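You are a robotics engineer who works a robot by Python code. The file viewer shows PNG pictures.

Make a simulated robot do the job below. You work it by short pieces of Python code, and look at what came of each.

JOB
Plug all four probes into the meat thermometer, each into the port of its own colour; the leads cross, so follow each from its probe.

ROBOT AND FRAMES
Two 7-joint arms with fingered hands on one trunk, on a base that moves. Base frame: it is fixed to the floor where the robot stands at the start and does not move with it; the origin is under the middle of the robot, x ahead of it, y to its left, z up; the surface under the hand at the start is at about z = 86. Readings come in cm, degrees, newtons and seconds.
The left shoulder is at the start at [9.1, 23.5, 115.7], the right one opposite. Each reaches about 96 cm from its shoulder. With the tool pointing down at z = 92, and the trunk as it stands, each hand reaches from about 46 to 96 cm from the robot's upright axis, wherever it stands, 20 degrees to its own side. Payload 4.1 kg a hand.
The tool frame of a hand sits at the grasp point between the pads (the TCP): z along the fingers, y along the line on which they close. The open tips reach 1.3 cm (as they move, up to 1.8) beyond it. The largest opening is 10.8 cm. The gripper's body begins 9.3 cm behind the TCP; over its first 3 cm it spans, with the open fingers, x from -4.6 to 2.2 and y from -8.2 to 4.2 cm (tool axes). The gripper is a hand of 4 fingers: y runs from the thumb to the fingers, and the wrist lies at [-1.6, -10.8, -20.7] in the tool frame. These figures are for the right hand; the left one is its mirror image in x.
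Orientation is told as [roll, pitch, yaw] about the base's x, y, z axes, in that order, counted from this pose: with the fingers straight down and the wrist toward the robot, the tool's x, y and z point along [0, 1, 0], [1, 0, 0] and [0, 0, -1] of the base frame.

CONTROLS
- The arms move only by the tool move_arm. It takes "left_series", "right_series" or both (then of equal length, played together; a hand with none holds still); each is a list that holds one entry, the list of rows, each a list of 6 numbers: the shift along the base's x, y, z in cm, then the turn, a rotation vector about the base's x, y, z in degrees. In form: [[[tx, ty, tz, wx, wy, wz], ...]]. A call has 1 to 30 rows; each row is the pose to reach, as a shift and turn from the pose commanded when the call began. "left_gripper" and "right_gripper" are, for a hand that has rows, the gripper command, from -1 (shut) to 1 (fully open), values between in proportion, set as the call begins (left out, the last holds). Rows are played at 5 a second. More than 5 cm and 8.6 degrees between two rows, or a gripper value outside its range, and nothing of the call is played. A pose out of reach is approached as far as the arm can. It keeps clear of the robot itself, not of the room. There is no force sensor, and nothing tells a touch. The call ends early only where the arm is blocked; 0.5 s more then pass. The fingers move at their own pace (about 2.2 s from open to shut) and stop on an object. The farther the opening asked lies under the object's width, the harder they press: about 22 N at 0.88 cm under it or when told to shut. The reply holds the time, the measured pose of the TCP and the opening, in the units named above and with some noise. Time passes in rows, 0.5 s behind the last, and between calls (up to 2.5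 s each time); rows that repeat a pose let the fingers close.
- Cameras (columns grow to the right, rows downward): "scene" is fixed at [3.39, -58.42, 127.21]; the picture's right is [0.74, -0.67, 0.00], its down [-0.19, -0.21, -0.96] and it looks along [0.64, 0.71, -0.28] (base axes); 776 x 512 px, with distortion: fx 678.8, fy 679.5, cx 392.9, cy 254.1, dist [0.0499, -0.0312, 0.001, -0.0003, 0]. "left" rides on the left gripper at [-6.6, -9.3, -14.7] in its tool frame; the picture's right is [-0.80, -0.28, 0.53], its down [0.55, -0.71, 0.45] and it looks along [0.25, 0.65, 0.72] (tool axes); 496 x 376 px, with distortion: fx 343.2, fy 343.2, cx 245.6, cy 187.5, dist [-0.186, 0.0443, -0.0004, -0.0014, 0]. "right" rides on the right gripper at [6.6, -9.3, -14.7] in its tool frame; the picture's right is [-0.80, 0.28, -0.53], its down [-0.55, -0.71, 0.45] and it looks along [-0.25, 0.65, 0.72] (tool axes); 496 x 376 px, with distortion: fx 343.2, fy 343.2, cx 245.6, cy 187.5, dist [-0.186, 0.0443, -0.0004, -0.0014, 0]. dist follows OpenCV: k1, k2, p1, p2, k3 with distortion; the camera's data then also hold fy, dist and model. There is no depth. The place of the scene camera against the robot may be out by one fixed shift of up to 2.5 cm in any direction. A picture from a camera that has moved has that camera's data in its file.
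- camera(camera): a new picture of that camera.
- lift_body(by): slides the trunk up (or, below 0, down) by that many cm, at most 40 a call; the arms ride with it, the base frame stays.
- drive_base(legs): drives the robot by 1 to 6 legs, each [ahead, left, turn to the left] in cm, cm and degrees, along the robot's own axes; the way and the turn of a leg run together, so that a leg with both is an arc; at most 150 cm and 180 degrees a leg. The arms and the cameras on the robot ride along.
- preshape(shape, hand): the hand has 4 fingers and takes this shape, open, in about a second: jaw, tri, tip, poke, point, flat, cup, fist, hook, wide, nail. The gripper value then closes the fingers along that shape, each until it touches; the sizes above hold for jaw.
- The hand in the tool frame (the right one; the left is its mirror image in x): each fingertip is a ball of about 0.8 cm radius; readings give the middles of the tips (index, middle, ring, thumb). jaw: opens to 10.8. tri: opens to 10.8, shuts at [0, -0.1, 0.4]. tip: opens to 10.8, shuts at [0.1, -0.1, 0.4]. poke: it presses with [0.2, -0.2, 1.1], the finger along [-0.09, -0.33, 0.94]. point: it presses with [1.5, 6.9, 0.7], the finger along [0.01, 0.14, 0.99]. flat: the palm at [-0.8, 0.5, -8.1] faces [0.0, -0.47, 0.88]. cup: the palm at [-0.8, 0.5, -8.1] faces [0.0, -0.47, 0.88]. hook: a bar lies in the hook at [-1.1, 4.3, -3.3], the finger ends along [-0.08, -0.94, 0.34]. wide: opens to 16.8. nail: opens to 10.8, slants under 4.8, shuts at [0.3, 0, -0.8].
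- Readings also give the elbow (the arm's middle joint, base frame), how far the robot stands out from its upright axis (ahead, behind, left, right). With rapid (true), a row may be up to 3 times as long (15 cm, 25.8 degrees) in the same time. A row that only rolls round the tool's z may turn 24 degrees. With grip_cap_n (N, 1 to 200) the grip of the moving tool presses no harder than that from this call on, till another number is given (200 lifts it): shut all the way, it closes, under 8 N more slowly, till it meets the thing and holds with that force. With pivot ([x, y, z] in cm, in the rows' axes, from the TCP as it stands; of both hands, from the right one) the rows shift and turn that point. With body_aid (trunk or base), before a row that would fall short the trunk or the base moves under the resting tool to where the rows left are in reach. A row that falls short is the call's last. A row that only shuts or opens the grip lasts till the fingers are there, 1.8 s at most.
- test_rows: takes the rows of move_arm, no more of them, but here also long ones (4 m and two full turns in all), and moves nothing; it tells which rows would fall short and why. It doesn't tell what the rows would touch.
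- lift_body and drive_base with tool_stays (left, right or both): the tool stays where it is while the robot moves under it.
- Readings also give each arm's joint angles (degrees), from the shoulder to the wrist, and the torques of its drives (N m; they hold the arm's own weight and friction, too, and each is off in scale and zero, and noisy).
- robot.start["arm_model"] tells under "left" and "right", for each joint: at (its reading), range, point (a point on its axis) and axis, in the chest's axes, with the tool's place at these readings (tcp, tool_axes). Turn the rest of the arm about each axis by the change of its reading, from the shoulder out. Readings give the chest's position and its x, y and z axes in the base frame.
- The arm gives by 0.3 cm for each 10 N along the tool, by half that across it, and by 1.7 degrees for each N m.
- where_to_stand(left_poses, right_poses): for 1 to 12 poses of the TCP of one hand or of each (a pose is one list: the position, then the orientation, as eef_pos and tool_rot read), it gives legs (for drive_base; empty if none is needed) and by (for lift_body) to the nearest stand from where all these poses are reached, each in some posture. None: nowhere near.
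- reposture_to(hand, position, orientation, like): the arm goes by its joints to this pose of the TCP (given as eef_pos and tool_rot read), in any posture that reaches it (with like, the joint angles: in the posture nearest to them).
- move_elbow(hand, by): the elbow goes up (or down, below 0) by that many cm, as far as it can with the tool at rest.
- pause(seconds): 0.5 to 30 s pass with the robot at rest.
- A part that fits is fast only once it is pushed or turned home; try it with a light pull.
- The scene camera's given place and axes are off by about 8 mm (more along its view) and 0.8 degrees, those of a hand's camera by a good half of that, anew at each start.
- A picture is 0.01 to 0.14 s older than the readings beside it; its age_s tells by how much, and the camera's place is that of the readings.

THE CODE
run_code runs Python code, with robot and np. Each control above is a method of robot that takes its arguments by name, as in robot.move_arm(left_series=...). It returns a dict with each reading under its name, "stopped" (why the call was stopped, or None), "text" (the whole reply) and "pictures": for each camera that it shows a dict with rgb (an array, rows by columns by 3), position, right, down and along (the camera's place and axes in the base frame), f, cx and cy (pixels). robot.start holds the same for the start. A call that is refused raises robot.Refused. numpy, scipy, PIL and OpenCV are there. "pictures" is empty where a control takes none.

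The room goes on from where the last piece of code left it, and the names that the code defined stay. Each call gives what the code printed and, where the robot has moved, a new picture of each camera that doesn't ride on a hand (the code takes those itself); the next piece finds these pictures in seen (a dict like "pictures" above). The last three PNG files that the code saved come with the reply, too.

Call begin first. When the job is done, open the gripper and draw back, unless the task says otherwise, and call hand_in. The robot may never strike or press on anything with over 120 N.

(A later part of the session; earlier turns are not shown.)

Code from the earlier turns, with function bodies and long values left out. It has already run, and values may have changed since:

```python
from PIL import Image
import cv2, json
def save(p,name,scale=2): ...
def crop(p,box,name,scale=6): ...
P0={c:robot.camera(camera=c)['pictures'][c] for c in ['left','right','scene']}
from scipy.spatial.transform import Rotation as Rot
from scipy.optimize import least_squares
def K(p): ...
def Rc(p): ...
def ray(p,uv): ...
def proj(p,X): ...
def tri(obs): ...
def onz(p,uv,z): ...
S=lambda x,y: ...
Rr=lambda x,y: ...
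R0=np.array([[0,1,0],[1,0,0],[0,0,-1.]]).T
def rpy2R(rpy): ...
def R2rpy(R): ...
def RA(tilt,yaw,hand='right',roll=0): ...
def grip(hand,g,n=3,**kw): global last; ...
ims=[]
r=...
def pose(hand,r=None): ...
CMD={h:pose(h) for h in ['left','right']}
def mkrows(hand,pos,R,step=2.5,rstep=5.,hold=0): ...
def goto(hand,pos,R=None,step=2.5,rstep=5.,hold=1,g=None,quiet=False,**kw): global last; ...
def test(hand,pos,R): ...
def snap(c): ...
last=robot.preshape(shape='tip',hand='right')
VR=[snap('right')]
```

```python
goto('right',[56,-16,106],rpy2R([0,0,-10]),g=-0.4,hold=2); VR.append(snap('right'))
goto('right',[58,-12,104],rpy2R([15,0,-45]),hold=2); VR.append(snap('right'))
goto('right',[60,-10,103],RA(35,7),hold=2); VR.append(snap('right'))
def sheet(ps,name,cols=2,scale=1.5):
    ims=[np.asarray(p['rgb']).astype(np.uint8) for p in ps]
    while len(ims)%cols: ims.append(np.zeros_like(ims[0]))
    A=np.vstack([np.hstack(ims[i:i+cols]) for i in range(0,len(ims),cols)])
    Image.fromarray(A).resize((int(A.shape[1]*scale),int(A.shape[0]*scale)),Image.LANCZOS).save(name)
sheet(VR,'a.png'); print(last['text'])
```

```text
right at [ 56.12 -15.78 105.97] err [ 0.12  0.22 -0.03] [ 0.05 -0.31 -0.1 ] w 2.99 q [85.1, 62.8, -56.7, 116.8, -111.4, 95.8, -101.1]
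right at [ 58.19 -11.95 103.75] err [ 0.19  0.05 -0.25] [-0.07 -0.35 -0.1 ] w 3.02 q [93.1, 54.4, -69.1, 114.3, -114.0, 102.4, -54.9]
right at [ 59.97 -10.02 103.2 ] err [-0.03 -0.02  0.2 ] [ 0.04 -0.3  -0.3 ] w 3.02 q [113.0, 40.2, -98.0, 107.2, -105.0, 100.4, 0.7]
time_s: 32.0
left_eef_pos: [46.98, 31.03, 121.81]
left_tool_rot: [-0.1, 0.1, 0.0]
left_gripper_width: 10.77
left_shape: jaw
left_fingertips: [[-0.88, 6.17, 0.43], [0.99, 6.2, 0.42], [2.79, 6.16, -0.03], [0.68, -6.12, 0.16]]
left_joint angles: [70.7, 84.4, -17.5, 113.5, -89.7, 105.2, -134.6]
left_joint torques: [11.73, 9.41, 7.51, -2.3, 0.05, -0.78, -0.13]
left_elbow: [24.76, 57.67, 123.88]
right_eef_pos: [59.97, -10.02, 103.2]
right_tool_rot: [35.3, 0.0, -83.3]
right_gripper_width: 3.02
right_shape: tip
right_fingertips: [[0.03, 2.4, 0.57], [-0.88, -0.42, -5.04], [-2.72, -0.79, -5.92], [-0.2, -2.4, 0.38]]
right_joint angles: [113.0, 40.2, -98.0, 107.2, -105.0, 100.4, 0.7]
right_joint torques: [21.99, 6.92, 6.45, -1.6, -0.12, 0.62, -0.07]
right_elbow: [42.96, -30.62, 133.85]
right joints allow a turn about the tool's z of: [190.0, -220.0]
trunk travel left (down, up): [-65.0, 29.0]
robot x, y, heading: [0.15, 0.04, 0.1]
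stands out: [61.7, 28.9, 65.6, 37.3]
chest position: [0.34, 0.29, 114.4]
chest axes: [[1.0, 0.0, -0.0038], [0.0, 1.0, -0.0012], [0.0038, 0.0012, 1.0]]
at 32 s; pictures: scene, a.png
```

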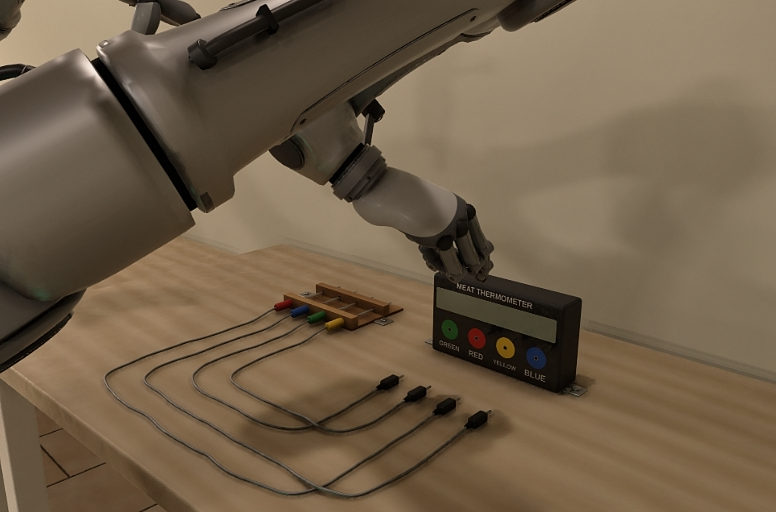

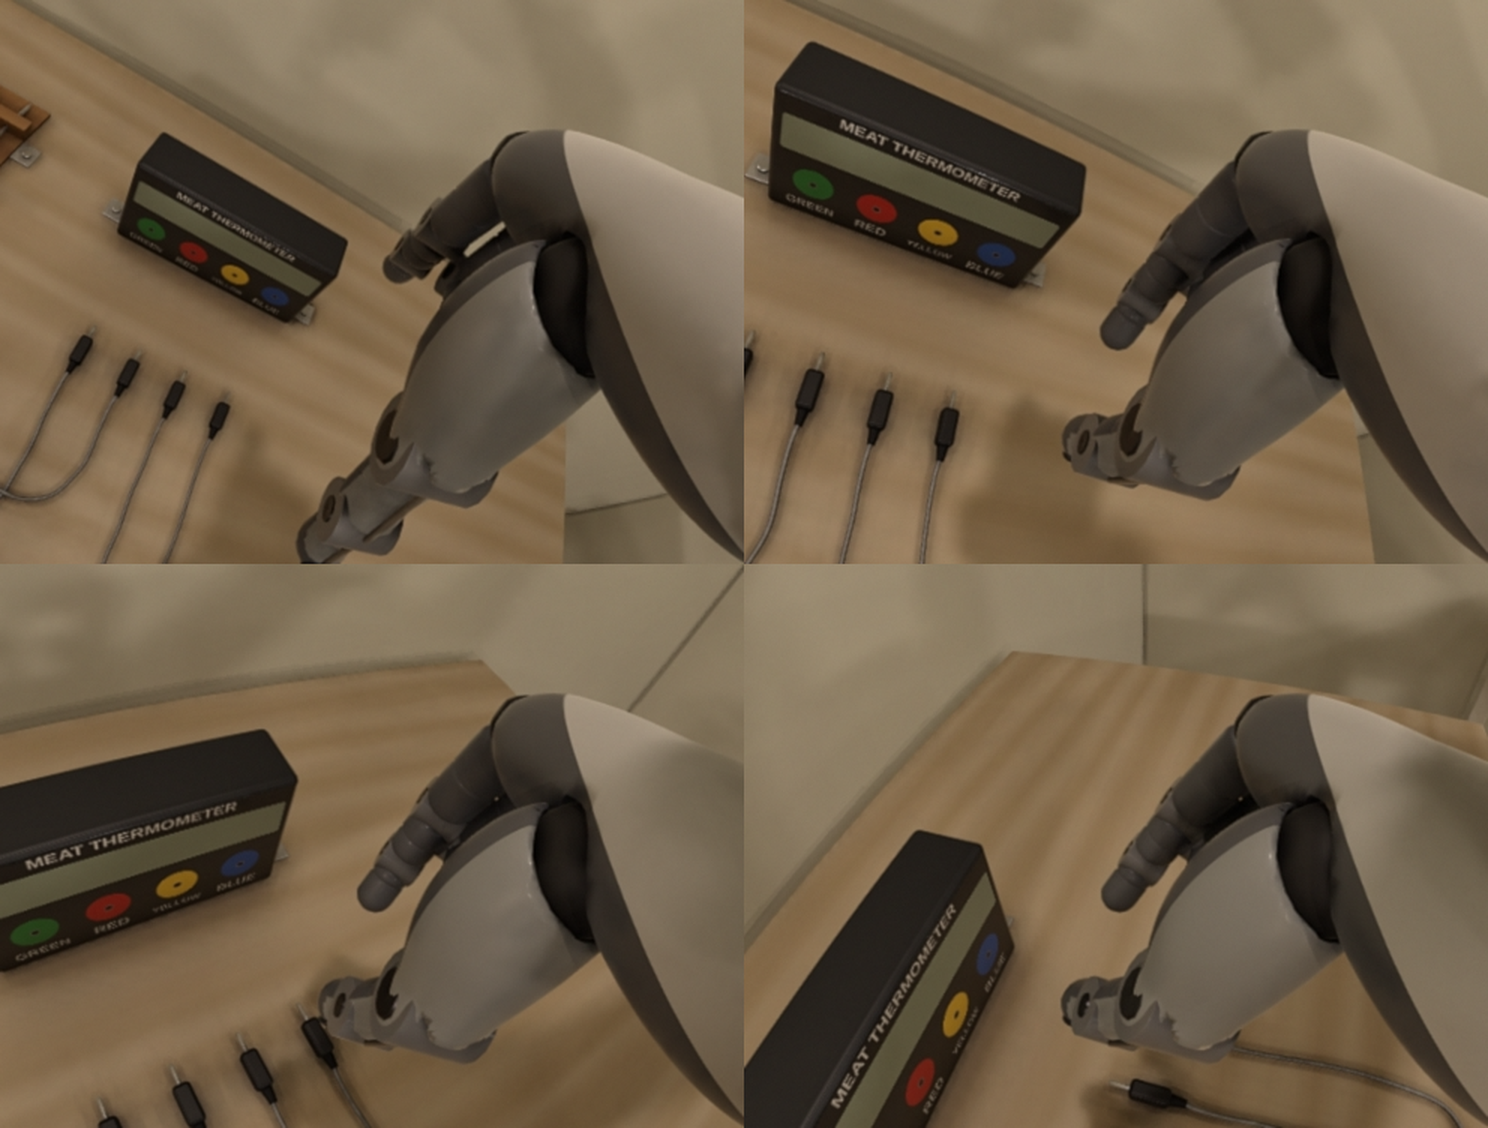

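```python
for pos,R in [([57,-4,98],RA(45,7)),([61,-3,94],RA(45,7)),([58,-8,94],RA(55,20)),([60,-12,95],RA(45,40)),([60,-2,95],RA(45,30,roll=-15)),([56,-1,95],RA(30,7)),([56,-10,95],RA(35,7)),([62,0,94],RA(45,7))]:
    t=test('right',pos,R)
    if not t.startswith('every'): print(pos,t); continue
    goto('right',pos,R,hold=3); VR.append(snap('right'))
sheet(VR[4:],'a.png',3,1.1)
```

```text
right at [56.86 -3.74 97.95] err [-0.14  0.26 -0.05] [-0.09 -0.11 -0.3 ] w 3.02 q [115.6, 24.6, -105.4, 108.3, -106.5, 98.7, 23.2]
right at [60.89 -2.79 93.86] err [-0.11  0.21 -0.14] [-0.09 -0.11 -0.3 ] w 3.02 q [111.2, 21.5, -108.0, 100.0, -110.9, 95.3, 20.0]
right at [57.95 -7.67 93.91] err [-0.05  0.33 -0.09] [ 0.22 -0.03 -0.1 ] w 3.02 q [112.5, 27.0, -114.9, 121.5, -128.9, 94.7, 34.9]
right at [ 59.97 -11.91  94.95] err [-0.03  0.09 -0.05] [ 0.12 -0.29 -0.3 ] w 3.02 q [118.7, 43.1, -123.8, 127.5, -141.0, 70.5, 14.6]
right at [60.04 -1.98 94.98] err [ 0.04  0.02 -0.02] [ 0.05 -0.08  0.13] w 3.02 q [119.0, 18.0, -116.8, 111.7, -123.7, 91.2, 14.7]
right at [55.99 -0.76 95.  ] err [-0.01  0.24  0.  ] [-0.17 -0.22 -0.1 ] w 3.02 q [115.1, 21.6, -105.7, 98.9, -95.6, 93.6, 9.1]
right at [55.88 -9.87 95.19] err [-0.12  0.13  0.19] [-0.21  0.07 -0.  ] w 3.02 q [115.4, 32.1, -111.1, 112.8, -103.5, 90.9, 16.1]
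right at [61.74  0.37 93.87] err [-0.26  0.37 -0.13] [-0.19 -0.12 -0.2 ] w 3.02 q [113.1, 16.8, -109.3, 94.3, -107.9, 93.1, 18.6]
at 46 s; pictures: scene, a.png
```

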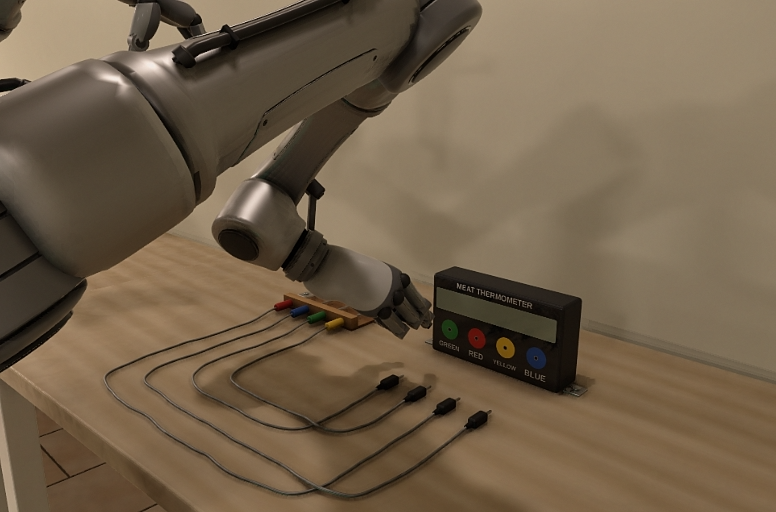

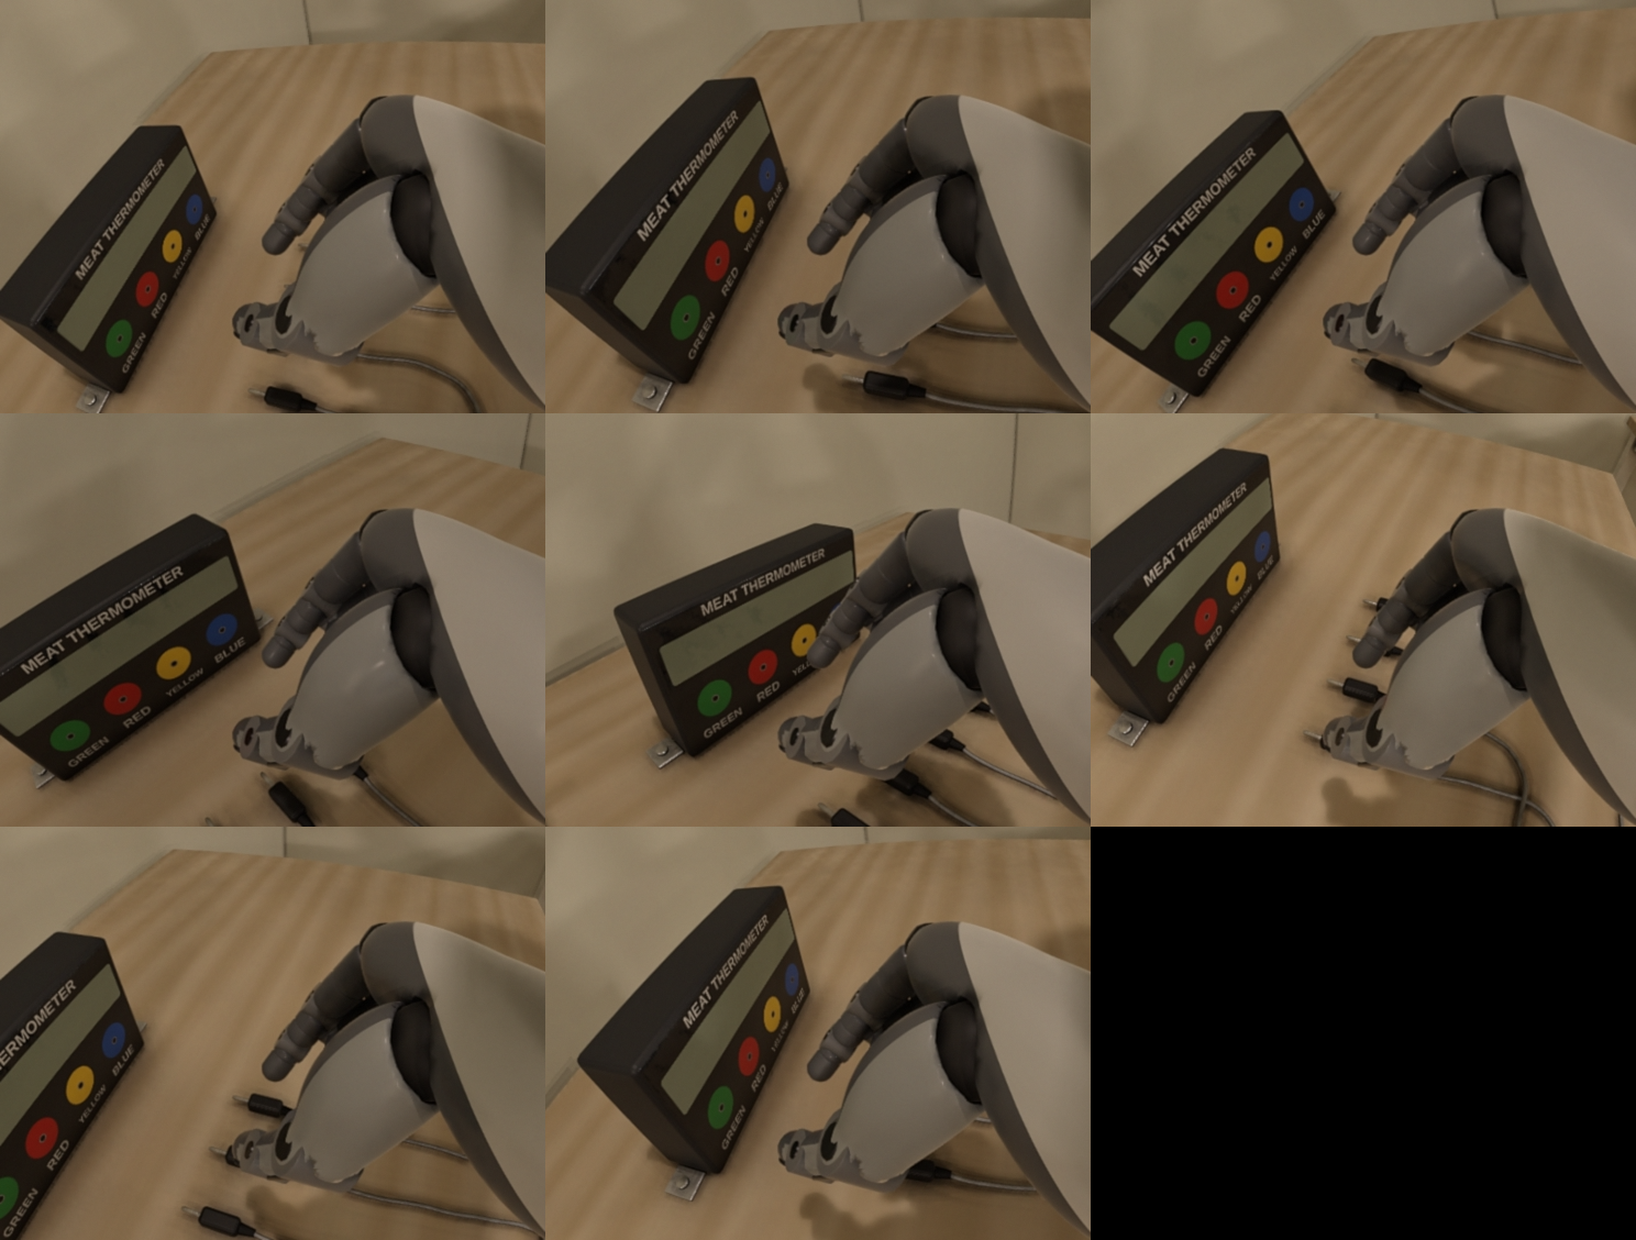

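```python
from scipy import ndimage as ndi
PORT={'g':np.array([68.03,0.54,91.0]),'r':np.array([68.47,-3.84,91.0]),'y':np.array([69.02,-8.21,91.0]),'b':np.array([69.61,-12.56,91.0])}
YAW=7.0
def axes(yaw=None):
    a=np.radians(YAW if yaw is None else yaw); return np.array([np.cos(a),np.sin(a),0]),np.array([-np.sin(a),np.cos(a),0]),np.array([0,0,1.])
def chroma(im,c):
    r,g,b=[im[...,i].astype(float) for i in range(3)]
    return {'g':g-r*0.85-b*0.15,'r':r-1.3*g,'y':(r+g)/2-1.3*b,'b':b-r*0.9}[c]
HSV={'g':((35,80),90,25),'r':((-8,6),150,50),'y':((15,28),185,80),'b':((100,125),70,25)}
def blob(p,c):
    im=np.asarray(p['rgb']).astype(np.uint8); h=cv2.cvtColor(cv2.GaussianBlur(im,(0,0),0.8),cv2.COLOR_RGB2HSV).astype(int)
    (h0,h1),s,v=HSV[c]; H=np.where(h[...,0]>160,h[...,0]-180,h[...,0])
    m=(H>=h0)&(H<=h1)&(h[...,1]>s)&(h[...,2]>v)
    lab,n=ndi.label(m); g=proj(p,PORT[c])[0]; best=None
    for i in range(1,n+1):
        ys,xs=np.nonzero(lab==i)
        if len(xs)<60: continue
        d=np.hypot(xs.mean()-g[0],ys.mean()-g[1])
        if d<40 and (best is None or d<best[0]): best=(d,xs.mean(),ys.mean())
    return None if best is None else np.array(best[1:])
def rect(p,C,e1,e2,h1,h2,res):
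    a=np.arange(-h1,h1+res/2,res); b=np.arange(-h2,h2+res/2,res); A,B=np.meshgrid(a,b)
    X=C+A[...,None]*e1+B[...,None]*e2
    uv=proj(p,X.reshape(-1,3)).reshape(A.shape+(2,)).astype(np.float32)
    im=cv2.remap(np.asarray(p['rgb']).astype(np.float32),uv[...,0],uv[...,1],cv2.INTER_CUBIC,borderValue=0)
    H,W=p['rgb'].shape[:2]
    ok=(uv[...,0]>1)&(uv[...,0]<W-2)&(uv[...,1]>1)&(uv[...,1]<H-2)
    return im,A,B,ok
def disc(p,c,dbg=None):
    uv=blob(p,c)
    if uv is None: return None
    n,l,u=axes(); o,d=ray(p,uv); C=o+d*((PORT[c]-o)@n)/(d@n)
    for it in range(2):
        th=np.linspace(0,2*np.pi,90,endpoint=False); rr=np.arange(0.7,2.1,0.02)
        X=C+rr[None,:,None]*(np.cos(th)[:,None,None]*l+np.sin(th)[:,None,None]*u)
        q=proj(p,X.reshape(-1,3)).reshape(90,-1,2).astype(np.float32)
        H,W=p['rgb'].shape[:2]
        ch=cv2.remap(chroma(np.asarray(p['rgb']),c).astype(np.float32),q[...,0],q[...,1],cv2.INTER_LINEAR)
        hi=np.median(ch[:,:10]); lo=np.median(ch[:,-10:]); pts=[]
        for i in range(90):
            if q[i,:,0].min()<1 or q[i,:,0].max()>W-2 or q[i,:,1].min()<1 or q[i,:,1].max()>H-2: continue
            k=np.nonzero(ch[i]<(hi+lo)/2)[0]
            if len(k) and k[0]>0:
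                k=k[0]; r_=rr[k-1]+0.02*(ch[i,k-1]-(hi+lo)/2)/(ch[i,k-1]-ch[i,k]); pts.append([r_*np.cos(th[i]),r_*np.sin(th[i])])
        pts=np.array(pts)
        if len(pts)<60: return None
        f=least_squares(lambda x:np.hypot(*(pts-x[:2]).T)-x[2],[0,0,1.4],loss='soft_l1',f_scale=0.03)
        C=C+f.x[0]*l+f.x[1]*u
    return proj(p,C)[0],f.x[2],np.std(f.fun)
def detect(p):
    p['det']={}
    for c in 'gryb':
        d=disc(p,c)
        if d is not None and d[2]<0.09: p['det'][c]=d[0]
        print(c,None if d is None else (d[0],round(d[1],2),round(d[2],3)),end=' ')
    print()
for p in VR: detect(p)
def corr(p,x):
    q=dict(p); R=Rc(p); q['position']=np.array(p['position'])+R@x[:3]
    R2=R@Rot.from_rotvec(x[3:6],degrees=True).as_matrix(); q['right'],q['down'],q['along']=R2.T; return q
def res(x):
    out=[]
    for p in VR:
        q=corr(p,x)
        for c,uv in p['det'].items():
            i='gryb'.index(c); out+=list(proj(q,x[6+3*i:9+3*i])[0]-uv)
    return np.array(out+list(x[:3]/0.5*0.3)+list(x[3:6]/0.6*0.3))
f=least_squares(res,np.r_[np.zeros(6),np.concatenate([PORT[c] for c in 'gryb'])])
print(f.x[:6],'\n',f.x[6:].reshape(4,3),np.std(f.fun)); print(f.fun)
print(np.sqrt(np.diag(np.linalg.inv(f.jac.T@f.jac)))*np.std(f.fun))
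```

```text
g (array([100.38, 152.27]), np.float64(1.31), np.float64(0.016)) r (array([128.59, 167.85]), np.float64(1.32), np.float64(0.022)) y (array([156.15, 182.8 ]), np.float64(1.33), np.float64(0.027)) b (array([182.89, 197.21]), np.float64(1.34), np.float64(0.021)) 
g (array([ 45.63, 122.63]), np.float64(1.3), np.float64(0.018)) r (array([ 87.98, 138.97]), np.float64(1.3), np.float64(0.019)) y (array([128.87, 154.62]), np.float64(1.31), np.float64(0.019)) b (array([167.72, 169.44]), np.float64(1.32), np.float64(0.02)) 
g (array([ 22.88, 244.89]), np.float64(1.28), np.float64(0.024)) r (array([ 71.96, 228.39]), np.float64(1.28), np.float64(0.02)) y (array([117.72, 213.04]), np.float64(1.3), np.float64(0.026)) b (array([159.51, 199.09]), np.float64(1.31), np.float64(0.032)) 
g None r (array([117.21, 344.95]), np.float64(1.29), np.float64(0.031)) y (array([140.85, 299.71]), np.float64(1.3), np.float64(0.039)) b (array([162.07, 259.63]), np.float64(1.33), np.float64(0.041)) 
g (array([108.13, 307.36]), np.float64(1.32), np.float64(0.019)) r (array([133.79, 262.41]), np.float64(1.33), np.float64(0.023)) y (array([156.51, 223.44]), np.float64(1.35), np.float64(0.035)) b (array([176.46, 189.87]), np.float64(1.36), np.float64(0.029)) 
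g (array([127.44, 288.27]), np.float64(1.29), np.float64(0.02)) r (array([156.42, 236.73]), np.float64(1.29), np.float64(0.022)) y (array([181.  , 194.03]), np.float64(1.31), np.float64(0.028)) b (array([201.67, 158.62]), np.float64(1.33), np.float64(0.037)) 
g (array([ 92.92, 309.28]), np.float64(1.32), np.float64(0.012)) r (array([128.94, 263.37]), np.float64(1.32), np.float64(0.012)) y (array([161.92, 222.03]), np.float64(1.33), np.float64(0.016)) b (array([191.56, 185.43]), np.float64(1.35), np.float64(0.017)) 
g (array([ 63.56, 292.95]), np.float64(1.3), np.float64(0.009)) r (array([111.33, 259.31]), np.float64(1.3), np.float64(0.012)) y (array([157.8 , 226.81]), np.float64(1.32), np.float64(0.013)) b (array([201.49, 196.45]), np.float64(1.33), np.float64(0.016)) 
g (array([153.96, 258.6 ]), np.float64(1.31), np.float64(0.014)) r (array([197.69, 230.24]), np.float64(1.32), np.float64(0.017)) y (array([234.61, 205.75]), np.float64(1.3), np.float64(0.085)) b None 
g (array([ 72.72, 226.1 ]), np.float64(1.3), np.float64(0.023)) r (array([104.78, 184.33]), np.float64(1.3), np.float64(0.024)) y (array([132.37, 149.58]), np.float64(1.33), np.float64(0.038)) b (array([155.95, 120.69]), np.float64(1.34), np.float64(0.037)) 
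g None r (array([ 38.1 , 282.69]), np.float64(1.3), np.float64(0.015)) y (array([ 72.69, 234.61]), np.float64(1.32), np.float64(0.019)) b (array([103.3 , 193.69]), np.float64(1.34), np.float64(0.023)) 
g (array([159.36, 254.83]), np.float64(1.28), np.float64(0.025)) r (array([184.89, 208.4 ]), np.float64(1.29), np.float64(0.029)) y (array([206.2 , 170.15]), np.float64(1.31), np.float64(0.04)) b (array([223.95, 138.52]), np.float64(1.33), np.float64(0.043)) 
[ 0.18  0.05 -0.39 -0.5  -0.27  0.47] 
 [[ 69.35   0.23  90.28]
 [ 69.76  -4.26  90.28]
 [ 70.18  -8.75  90.26]
 [ 70.6  -13.24  90.23]] 0.5134661720318503
[ 0.49 -0.03  0.44 -0.12  0.45 -0.09  0.43 -0.12 -0.05  0.34  0.05  0.34  0.13  0.33  0.08  0.26 -0.52  0.04 -0.54  0.02 -0.56  0.03 -0.48  0.03  0.31 -0.79
  0.22 -0.69  0.18 -0.61 -1.19  0.03 -1.07  0.02 -0.98 -0.01 -0.96  0.02  0.59 -0.3   0.54 -0.17  0.46 -0.21  0.42 -0.16  0.17  1.49  0.1   1.53  0.12  1.47
  0.07  1.46  0.7  -0.45  0.36 -0.28  0.07 -0.15 -0.05 -0.15 -1.05  0.05 -0.99  0.03 -0.46  0.17  0.35 -0.31  0.33 -0.39  0.24 -0.39  0.16 -0.31  0.03  0.39
  0.04  0.24  0.12  0.1   0.41 -0.76  0.36 -0.74  0.26 -0.65  0.21 -0.47  0.11  0.03 -0.23 -0.25 -0.13  0.24]
[0.08 0.09 0.06 0.12 0.14 0.09 0.04 0.04 0.06 0.04 0.03 0.06 0.04 0.03 0.06 0.04 0.04 0.07]
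at 46 s; pictures: none, as the robot has not moved
```

```python
XR=f.x[:6].copy()
for i,c in enumerate('gryb'): PORT[c]=f.x[6+3*i:9+3*i].copy()
YAW=5.33
ims=[]
for k in [0,1,2,5,9,10]:
    q=corr(VR[k],XR)
    im,A,B,ok=rect(q,np.array([58.,-7.5,86.9]),np.array([0,-1.,0]),np.array([-1.,0,0]),9,4.5,0.025)
    im=np.clip(im*1.4,0,255).astype(np.uint8).copy()
    for t in range(-9,10): cv2.line(im,(int((t+9)/0.025),0),(int((t+9)/0.025),8),(255,255,0),1)
    for t in range(54,63): cv2.line(im,(0,int((62.5-t)/0.025)),(720,int((62.5-t)/0.025)),(255,255,0),1) if t%2==0 else None
    ims.append({'rgb':im})
sheet(ims,'a.png',2,1.0)
crop(VR[5],(250,300,420,376),'b.png',8)
crop(VR[10],(70,210,250,376),'c.png',6)
```

```text
at 46 s; pictures: a.png, b.png, c.png
```

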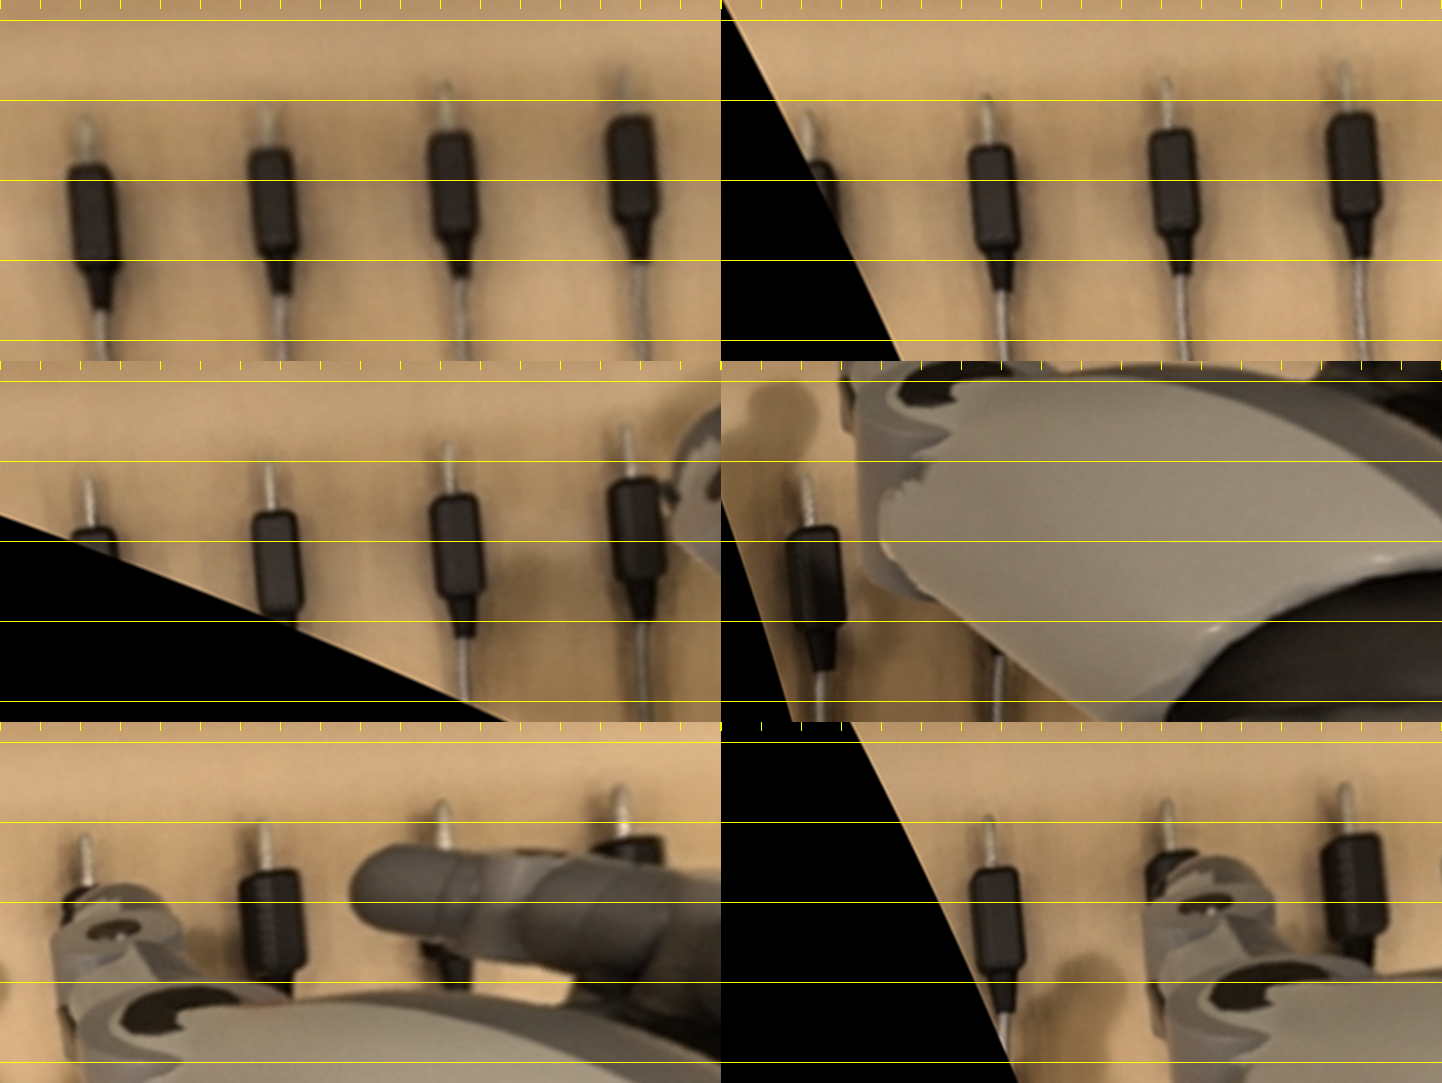

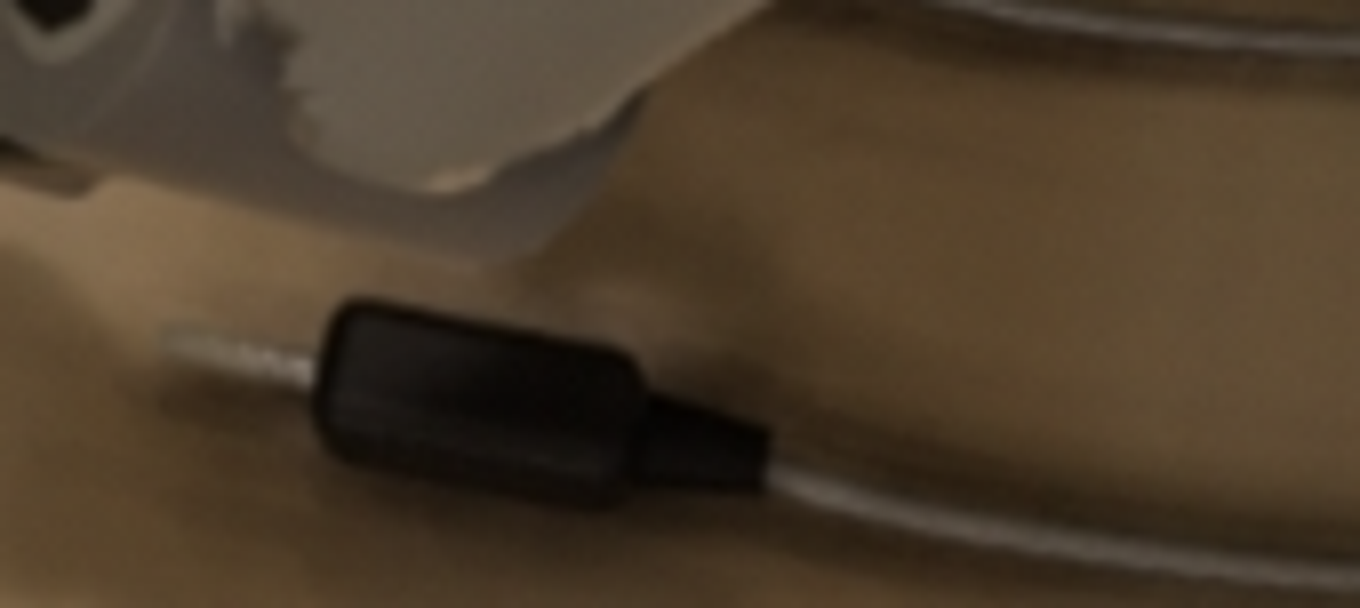

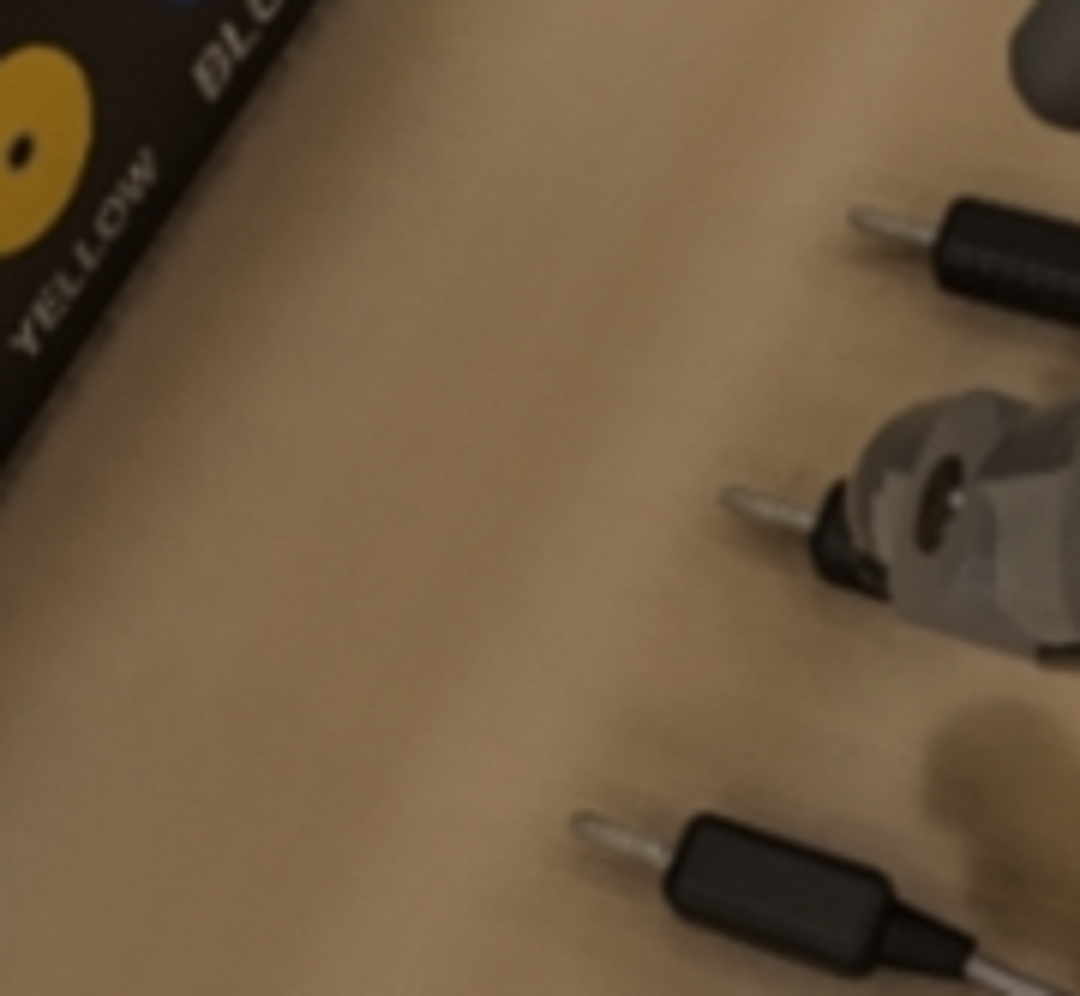

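```python
q=corr(VR[0],XR)
for uv in [(20,14),(120,72),(240,140)]: print('wall',onz(q,uv,86.3))
for uv in [(298,190),(368,135),(410,175),(325,235),(342,238),(405,190)]: print('rack',onz(P0['left'],uv,87))
def RL(yaw,down,roll):
    # left hand: hand axis points along heading yaw, 'down' degrees below horizontal; roll=0 palm down
    h=np.array([np.cos(np.radians(yaw))*np.cos(np.radians(down)),np.sin(np.radians(yaw))*np.cos(np.radians(down)),-np.sin(np.radians(down))])
    up=np.array([0,0,1.]);up=up-h*(up@h);up/=np.linalg.norm(up)
    up=Rot.from_rotvec(h*np.radians(roll)).apply(up)
    ht=np.array([0,0.606,0.795]);ht/=np.linalg.norm(ht);ut=np.array([0,ht[2],-ht[1]])
    return np.array([h,up,np.cross(h,up)]).T@np.array([ht,ut,np.cross(ht,ut)])
CL=np.array([-6.6,-9.3,-14.7])
def fakeL(pos,R):
    p=dict(P0['left']); p0,Rl=pose('left',robot.start); M=R@Rl.T
    p['position']=pos+M@(P0['left']['position']-p0)
    for k in ['right','down','along']: p[k]=M@P0['left'][k]
    return p
for yaw,down,roll,cam in [(-80,15,0,[62,28,97]),(-70,15,0,[62,28,97]),(-65,15,0,[62,28,97]),(-70,15,-30,[62,28,99]),(-60,20,-60,[62,28,101])]:
    R=RL(yaw,down,roll); pos=np.array(cam)-R@CL
    print(yaw,down,roll,'tcp',pos,'wrist',pos+R@np.array([1.6,-10.8,-20.7]),R2rpy(R),proj(fakeL(pos,R),[PORT['g'],PORT['b'],[57,-1,87],[58,-14,87]]).round().tolist())
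    print(test('left',pos,R))
```

```text
wall [86.92 28.86 86.3 ]
wall [88.93  7.83 86.3 ]
wall [ 92.44 -18.39  86.3 ]
rack [74.84 32.52 87.  ]
rack [76.34 16.72 87.  ]
rack [65.06 15.57 87.  ]
rack [64.2  32.06 87.  ]
rack [62.15 29.89 87.  ]
rack [63.34 17.63 87.  ]
-80 15 0 tcp [71.34 13.05 91.05] wrist [ 69.23  34.21 100.83] [ -0.   -37.68 -80.  ] [[306.0, 171.0], [306.0, 140.0], [452.0, 122.0], [409.0, 104.0]]
left hand would fall short: row 6, 7, 8, 9, 10, 11 (row 6: joint 7 at its end (1 is at the shoulder); short by 3.6 cm and 7.0 degrees; another posture of the arm reaches the last pose; with body_aid the robot looks for a place from which the rows are in reach)
left fingertips at the last pose, as now bent (base frame): [[71.1, 7.8, 94.7], [73.0, 8.1, 94.7], [74.7, 8.6, 95.0], [71.0, 17.7, 87.3]]
-70 15 0 tcp [73.79 14.9  91.05] wrist [ 68.05  35.37 100.83] [ -0.   -37.68 -70.  ] [[355.0, 138.0], [356.0, 106.0], [512.0, 91.0], [467.0, 71.0]]
left hand would fall short: row 6, 7, 8, 9, 10 (row 6: joint 7 at its end (1 is at the shoulder); short by 3.4 cm and 7.0 degrees; another posture of the arm reaches the last pose; with body_aid the robot looks for a place from which the rows are in reach)
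left fingertips at the last pose, as now bent (base frame): [[74.5, 9.8, 94.7], [76.3, 10.3, 94.7], [77.9, 11.2, 95.0], [72.6, 19.5, 87.3]]
-65 15 0 tcp [74.89 15.97 91.05] wrist [ 67.38  35.87 100.83] [  0.   -37.68 -65.  ] [[381.0, 121.0], [383.0, 88.0], [547.0, 75.0], [499.0, 54.0]]
left hand would fall short: row 6, 7, 8, 9, 10 (row 6: joint 7 at its end (1 is at the shoulder); short by 2.9 cm and 5.0 degrees; another posture of the arm reaches the last pose; with body_aid the robot looks for a place from which the rows are in reach)
left fingertips at the last pose, as now bent (base frame): [[76.0, 10.9, 94.7], [77.8, 11.7, 94.7], [79.3, 12.6, 95.0], [73.3, 20.4, 87.3]]
-70 15 -30 tcp [71.98 15.09 90.06] wrist [67.77 36.49 98.55] [-34.11 -30.56 -42.5 ] [[366.0, 174.0], [384.0, 141.0], [520.0, 215.0], [495.0, 169.0]]
left hand would fall short: row 6, 7, 8, 9 (row 6: joint 7 at its end (1 is at the shoulder); short by 2.9 cm and 5.0 degrees; another posture of the arm reaches the last pose; with body_aid the robot looks for a place from which the rows are in reach)
left fingertips at the last pose, as now bent (base frame): [[74.9, 10.8, 93.5], [76.5, 11.6, 92.6], [77.9, 12.6, 92.1], [68.4, 18.7, 86.7]]
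-60 20 -60 tcp [70.76 16.81 88.99] wrist [63.71 37.47 97.42] [-55.62  -9.57 -15.7 ] [[411.0, 210.0], [449.0, 186.0], [513.0, 335.0], [527.0, 277.0]]
left hand would fall short: row 8, 9 (row 8: joint 7 at its end (1 is at the shoulder); short by 1.2 cm and 2.0 degrees; another posture of the arm reaches the last pose; with body_aid the robot looks for a place from which the rows are in reach)
left fingertips at the last pose, as now bent (base frame): [[76.0, 14.3, 90.7], [76.7, 15.3, 89.2], [77.2, 16.5, 87.9], [64.9, 18.5, 87.5]]
at 46 s; pictures: scene
```

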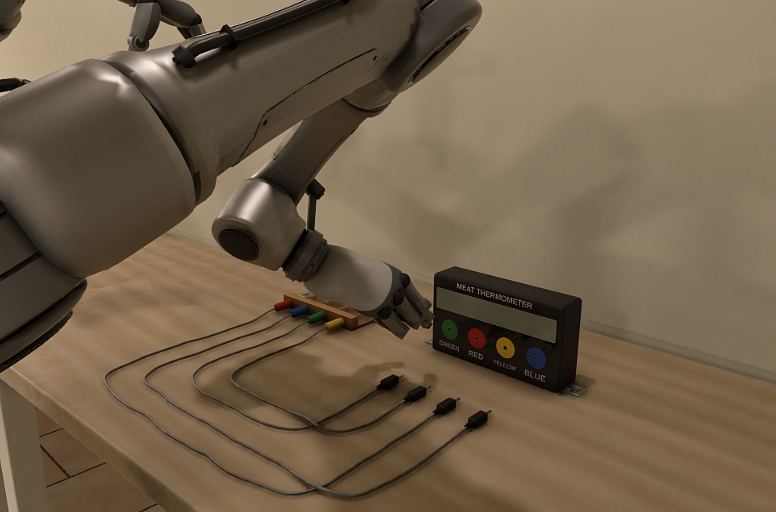

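```python
goto('right',[56,-14,99],RA(40,5.3),hold=1)
last=robot.preshape(shape='fist',hand='left')
RLv=RL(-80,15,0)
print(robot.where_to_stand(left_poses=[[68.5,14,93.5]+list(R2rpy(RLv)),[68.5,20,112]+list(R2rpy(RLv))])['text'])
try:
    last=robot.reposture_to(hand='left',position=[62,22,114],orientation=[float(x) for x in R2rpy(RLv)])
    print(last['text'])
    CMD['left']=pose('left')
except robot.Refused as e: print(e)
save(snap('left'),'a.png')
```

```text
right at [ 55.72 -13.97  99.03] err [-0.28  0.03  0.03] [-0.28 -0.23  0.1 ] w 3.02 q [118.9, 38.6, -112.3, 119.3, -105.9, 92.3, 19.5]
legs: [[7.5, 0.0, 0.0]]
by: 0.0
time_s: 54.9
left_eef_pos: [61.96, 22.05, 114.13]
left_tool_rot: [-0.1, -37.6, -80.1]
left_gripper_width: 0.02
left_shape: fist
left_fingertips: [[-0.88, 1.37, -1.72], [1.12, -0.84, -6.19], [2.65, -1.08, -6.76], [-0.81, 2.12, -2.9]]
left_joint angles: [63.9, 76.6, -58.7, 88.1, -16.6, 56.4, 101.0]
left_joint torques: [17.4, 12.33, 10.89, 0.95, 1.21, -0.2, 0.02]
left_elbow: [29.46, 56.14, 117.38]
right_eef_pos: [55.76, -14.05, 98.91]
right_tool_rot: [40.2, -0.3, -84.6]
right_gripper_width: 3.02
right_shape: tip
right_fingertips: [[0.03, 2.4, 0.57], [-0.88, -0.42, -5.04], [-2.72, -0.79, -5.92], [-0.2, -2.4, 0.38]]
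right_joint angles: [118.4, 38.2, -112.5, 119.4, -106.4, 92.3, 20.2]
right_joint torques: [20.39, 6.32, 4.45, -0.94, -0.14, 0.77, -0.05]
right_elbow: [42.01, -28.86, 137.05]
trunk travel left (down, up): [-65.0, 29.0]
robot x, y, heading: [0.15, 0.04, 0.1]
stands out: [66.2, 28.9, 63.2, 36.2]
chest position: [0.53, 0.26, 114.89]
chest axes: [[1.0, 0.0, -0.0042], [0.0, 1.0, -0.0014], [0.0042, 0.0014, 1.0]]
at 55 s; pictures: scene, a.png
```

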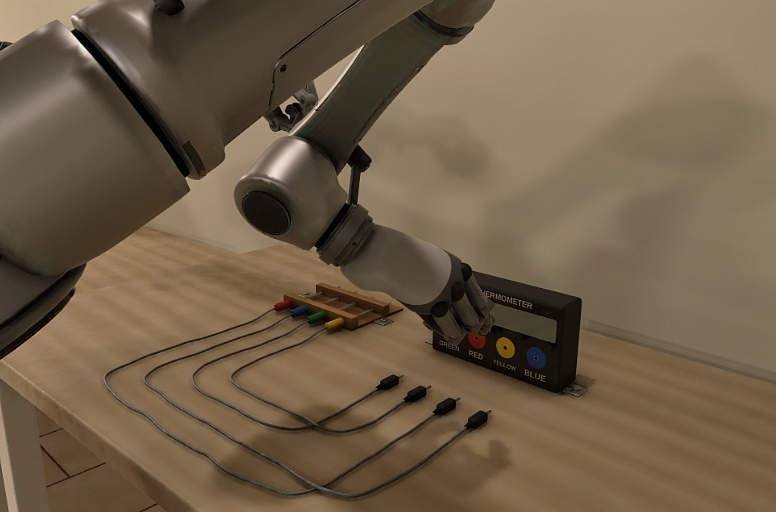

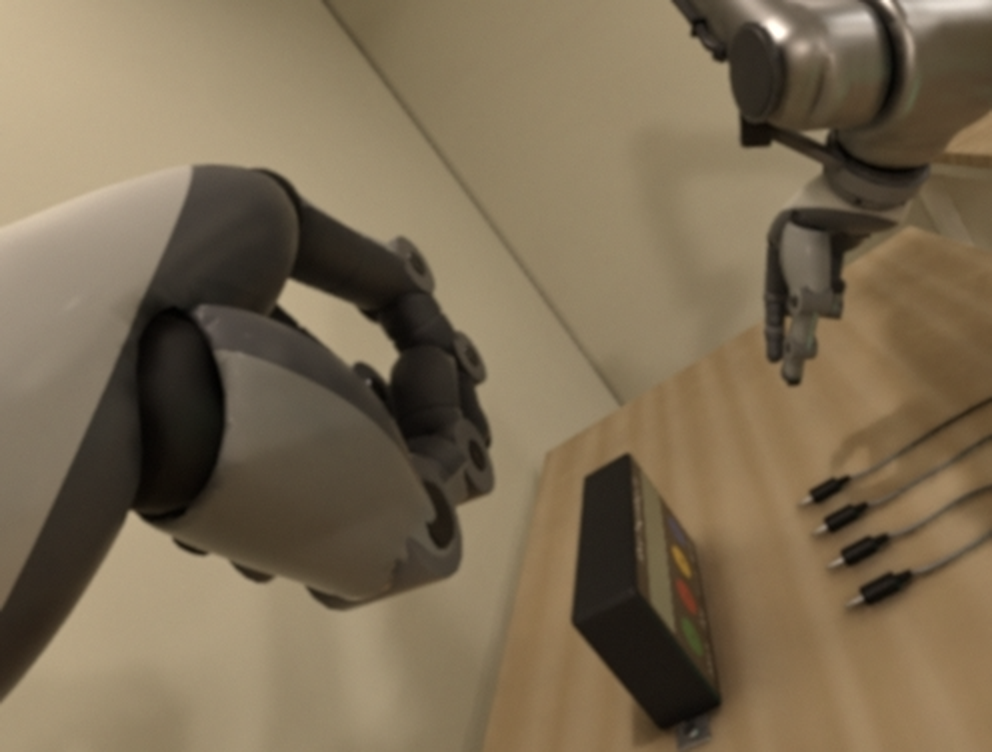

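```python
print(test('left',[68,13,95],RLv))
goto('left',[67,15,102],RLv,hold=1)
VL=[snap('left')]
t=test('left',[68,13,95],RLv)
if t.startswith('every'): goto('left',[68,13,95],RLv,step=1.5,hold=3)
VL.append(snap('left')); save(VL[-1],'a.png'); print(last['left_elbow'])
```

```text
every row is in reach
left fingertips at the last pose, as now bent (base frame): [[67.3, 12.7, 97.1], [68.3, 17.5, 99.3], [69.8, 18.3, 99.5], [67.1, 12.9, 98.4]]
left at [ 67.08  14.8  101.81] err [ 0.08 -0.2  -0.19] [-0.06  0.23  0.12] w 0.02 q [59.7, 62.0, -62.8, 81.2, -20.4, 49.0, 93.1]
left at [67.96 12.99 94.87] err [-0.04 -0.01 -0.13] [-0.03  0.07  0.34] w 0.02 q [55.5, 56.2, -63.8, 77.3, -21.0, 47.6, 87.3]
[35.54, 49.23, 106.2]
at 59 s; pictures: scene, a.png
```

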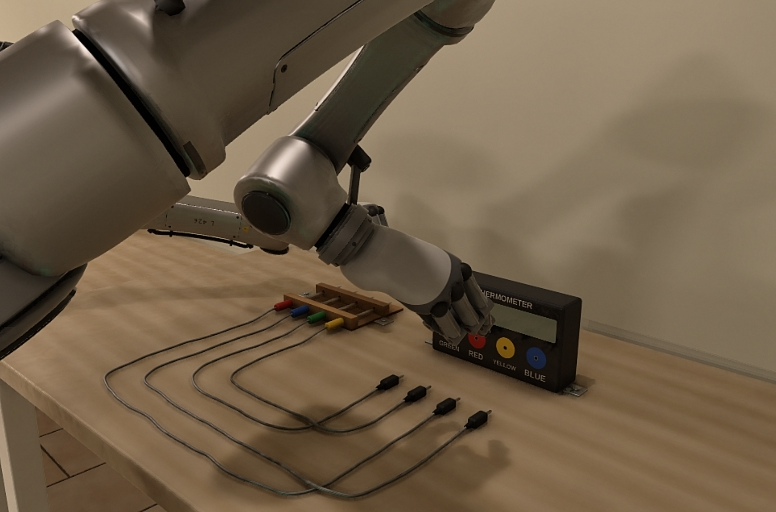

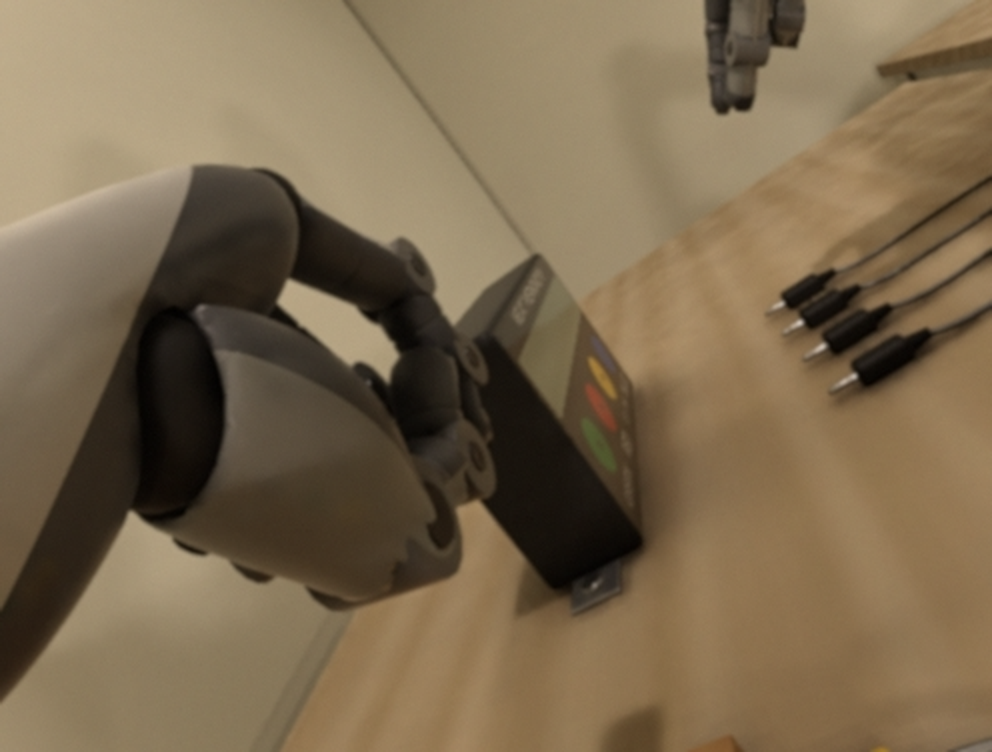

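```python
from scipy.spatial import ConvexHull
def fib(n):
    i=np.arange(n)+.5; ph=np.arccos(1-2*i/n); t=np.pi*(1+5**.5)*i
    return np.c_[np.cos(t)*np.sin(ph),np.sin(t)*np.sin(ph),np.cos(ph)]
def gray(p): return np.asarray(p['rgb']).astype(np.float32).mean(2)
def boxsupport(p,C,Rp,dim,rad,nrm):
    # support value of the projected rounded box along image normals nrm
    h=np.array(dim)/2-rad
    cs=np.array([[a,b,c] for a in(-1,1) for b in(-1,1) for c in(-1,1)])*h
    X=C+cs@Rp.T; uv=proj(p,X)
    o=np.array(p['position']); d=(C-o)/np.linalg.norm(C-o); e1=np.cross(d,[0,0,1]);e1/=np.linalg.norm(e1);e2=np.cross(d,e1)
    J=(proj(p,[C+e1*.1,C+e2*.1])-proj(p,C))/.1
    s=np.linalg.norm(nrm@J.T,axis=1)*rad
    return (nrm@uv.T).max(1)+s,uv,J
def boxoutline(p,C,Rp,dim,rad,n=48):
    S_=fib(200); h=np.array(dim)/2-rad
    X=C+(np.sign(S_)*h+S_*rad)@Rp.T; uv=proj(p,X); H=uv[ConvexHull(uv).vertices]; H=np.vstack([H,H[:1]])
    L=np.r_[0,np.cumsum(np.linalg.norm(np.diff(H,axis=0),axis=1))]; t=np.linspace(0,L[-1],n,endpoint=False)
    P=np.c_[np.interp(t,L,H[:,0]),np.interp(t,L,H[:,1])]; k=np.clip(np.searchsorted(L,t,'right')-1,0,len(H)-2)
    T=H[k+1]-H[k]; N=np.c_[T[:,1],-T[:,0]]; N/=np.linalg.norm(N,axis=1)[:,None]
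    N*=np.sign(((P-P.mean(0))*N).sum(1))[:,None]
    return P,N
def Rplug(yaw,pitch=0,roll=0): return Rot.from_euler('ZYX',[yaw,-pitch,roll],degrees=True).as_matrix()
def edges(p,C,Rp,dim,rad,rng=3.):
    P,N=boxoutline(p,C,Rp,dim,rad); G=gray(p); s=np.arange(-rng-1,rng+1.01,0.25)
    Q=(P[:,None]+s[None,:,None]*N[:,None]).astype(np.float32)
    v=cv2.remap(G,Q[...,0],Q[...,1],cv2.INTER_CUBIC); gr=ndi.gaussian_filter1d(v,2,axis=1,order=1)*4
    out=[]
    Hh,W=G.shape
    for i in range(len(P)):
        if Q[i,:,0].min()<1 or Q[i,:,0].max()>W-2 or Q[i,:,1].min()<1 or Q[i,:,1].max()>Hh-2: continue
        k=4+np.argmax(gr[i,4:-4])
        if gr[i,k]<8 or v[i,max(0,k-8)]>45 or k in(4,len(s)-5): continue
        dk=0.5*(gr[i,k-1]-gr[i,k+1])/(gr[i,k-1]-2*gr[i,k]+gr[i,k+1]-1e-9)
        out.append(np.r_[P[i]+(s[k]+0.25*dk)*N[i],N[i]])
    return np.array(out).reshape(-1,4)
n_,l_,u_=axes()
PL=[np.r_[(PORT[c]-12.25*n_)[:2],86.85] for c in 'gryb']
# per-view refinement of right views on the ports
def refine(p,x0,sp=0.08,sr=0.12):
    q=corr(p,x0)
    def rs(x): 
        qq=corr(q,x); return np.r_[np.concatenate([(proj(qq,PORT[c])[0]-uv)/0.15 for c,uv in p['det'].items()]),x[:3]/sp,x[3:]/sr]
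    ff=least_squares(rs,np.zeros(6)); return corr(q,ff.x)
QR=[refine(p,XR) for p in VR]
use={0:[0,1,2,3],1:[1,2,3],2:[1,2],3:[0],4:[0],5:[0],9:[1],10:[1,3]}
use[3]=[1]; 
dim=[2.6,1.2,1.0];rad=0.2;YP=[5.3]*4
for it in range(3):
    E=[(k,j,edges(QR[k],PL[j],Rplug(YP[j]),dim,rad)) for k in use for j in use[k]]
    def rs(x):
        out=[]
        for k,j,e in E:
            if len(e): out.append(boxsupport(QR[k],np.r_[x[3*j:3*j+2],x[12]],Rplug(x[3*j+2]),x[13:16],x[16],e[:,2:])[0]-(e[:,:2]*e[:,2:]).sum(1))
        return np.concatenate(out)
    ff=least_squares(rs,np.r_[np.concatenate([np.r_[PL[j][:2],YP[j]] for j in range(4)]),PL[0][2],dim,rad],loss='cauchy',f_scale=0.4)
    x=ff.x; PL=[np.r_[x[3*j:3*j+2],x[12]] for j in range(4)];YP=[x[3*j+2] for j in range(4)];dim=x[13:16];rad=x[16]
    print(x,np.median(abs(ff.fun)),[len(e) for _,_,e in E])
```

```text
[ 57.04  -0.89   5.82  57.48  -5.37   5.8   57.89  -9.87   5.37  58.31 -14.33   5.06  86.86   2.53   1.14   1.2    0.29] 0.11223983341912458 [45, 45, 45, 44, 44, 44, 44, 40, 44, 0, 33, 36, 43, 39, 43]
[ 57.04  -0.89   5.58  57.48  -5.38   6.2   57.88  -9.87   5.5   58.31 -14.34   5.15  86.86   2.56   1.14   1.21   0.3 ] 0.10240694721618127 [45, 45, 45, 44, 44, 44, 44, 40, 43, 0, 33, 35, 45, 39, 42]
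[ 57.03  -0.89   5.66  57.47  -5.37   5.93  57.88  -9.87   5.58  58.3  -14.34   5.22  86.86   2.57   1.15   1.22   0.31] 0.10782577766423174 [45, 45, 45, 44, 44, 44, 44, 39, 43, 0, 32, 35, 45, 38, 42]
at 59 s; pictures: none, as the robot has not moved
```

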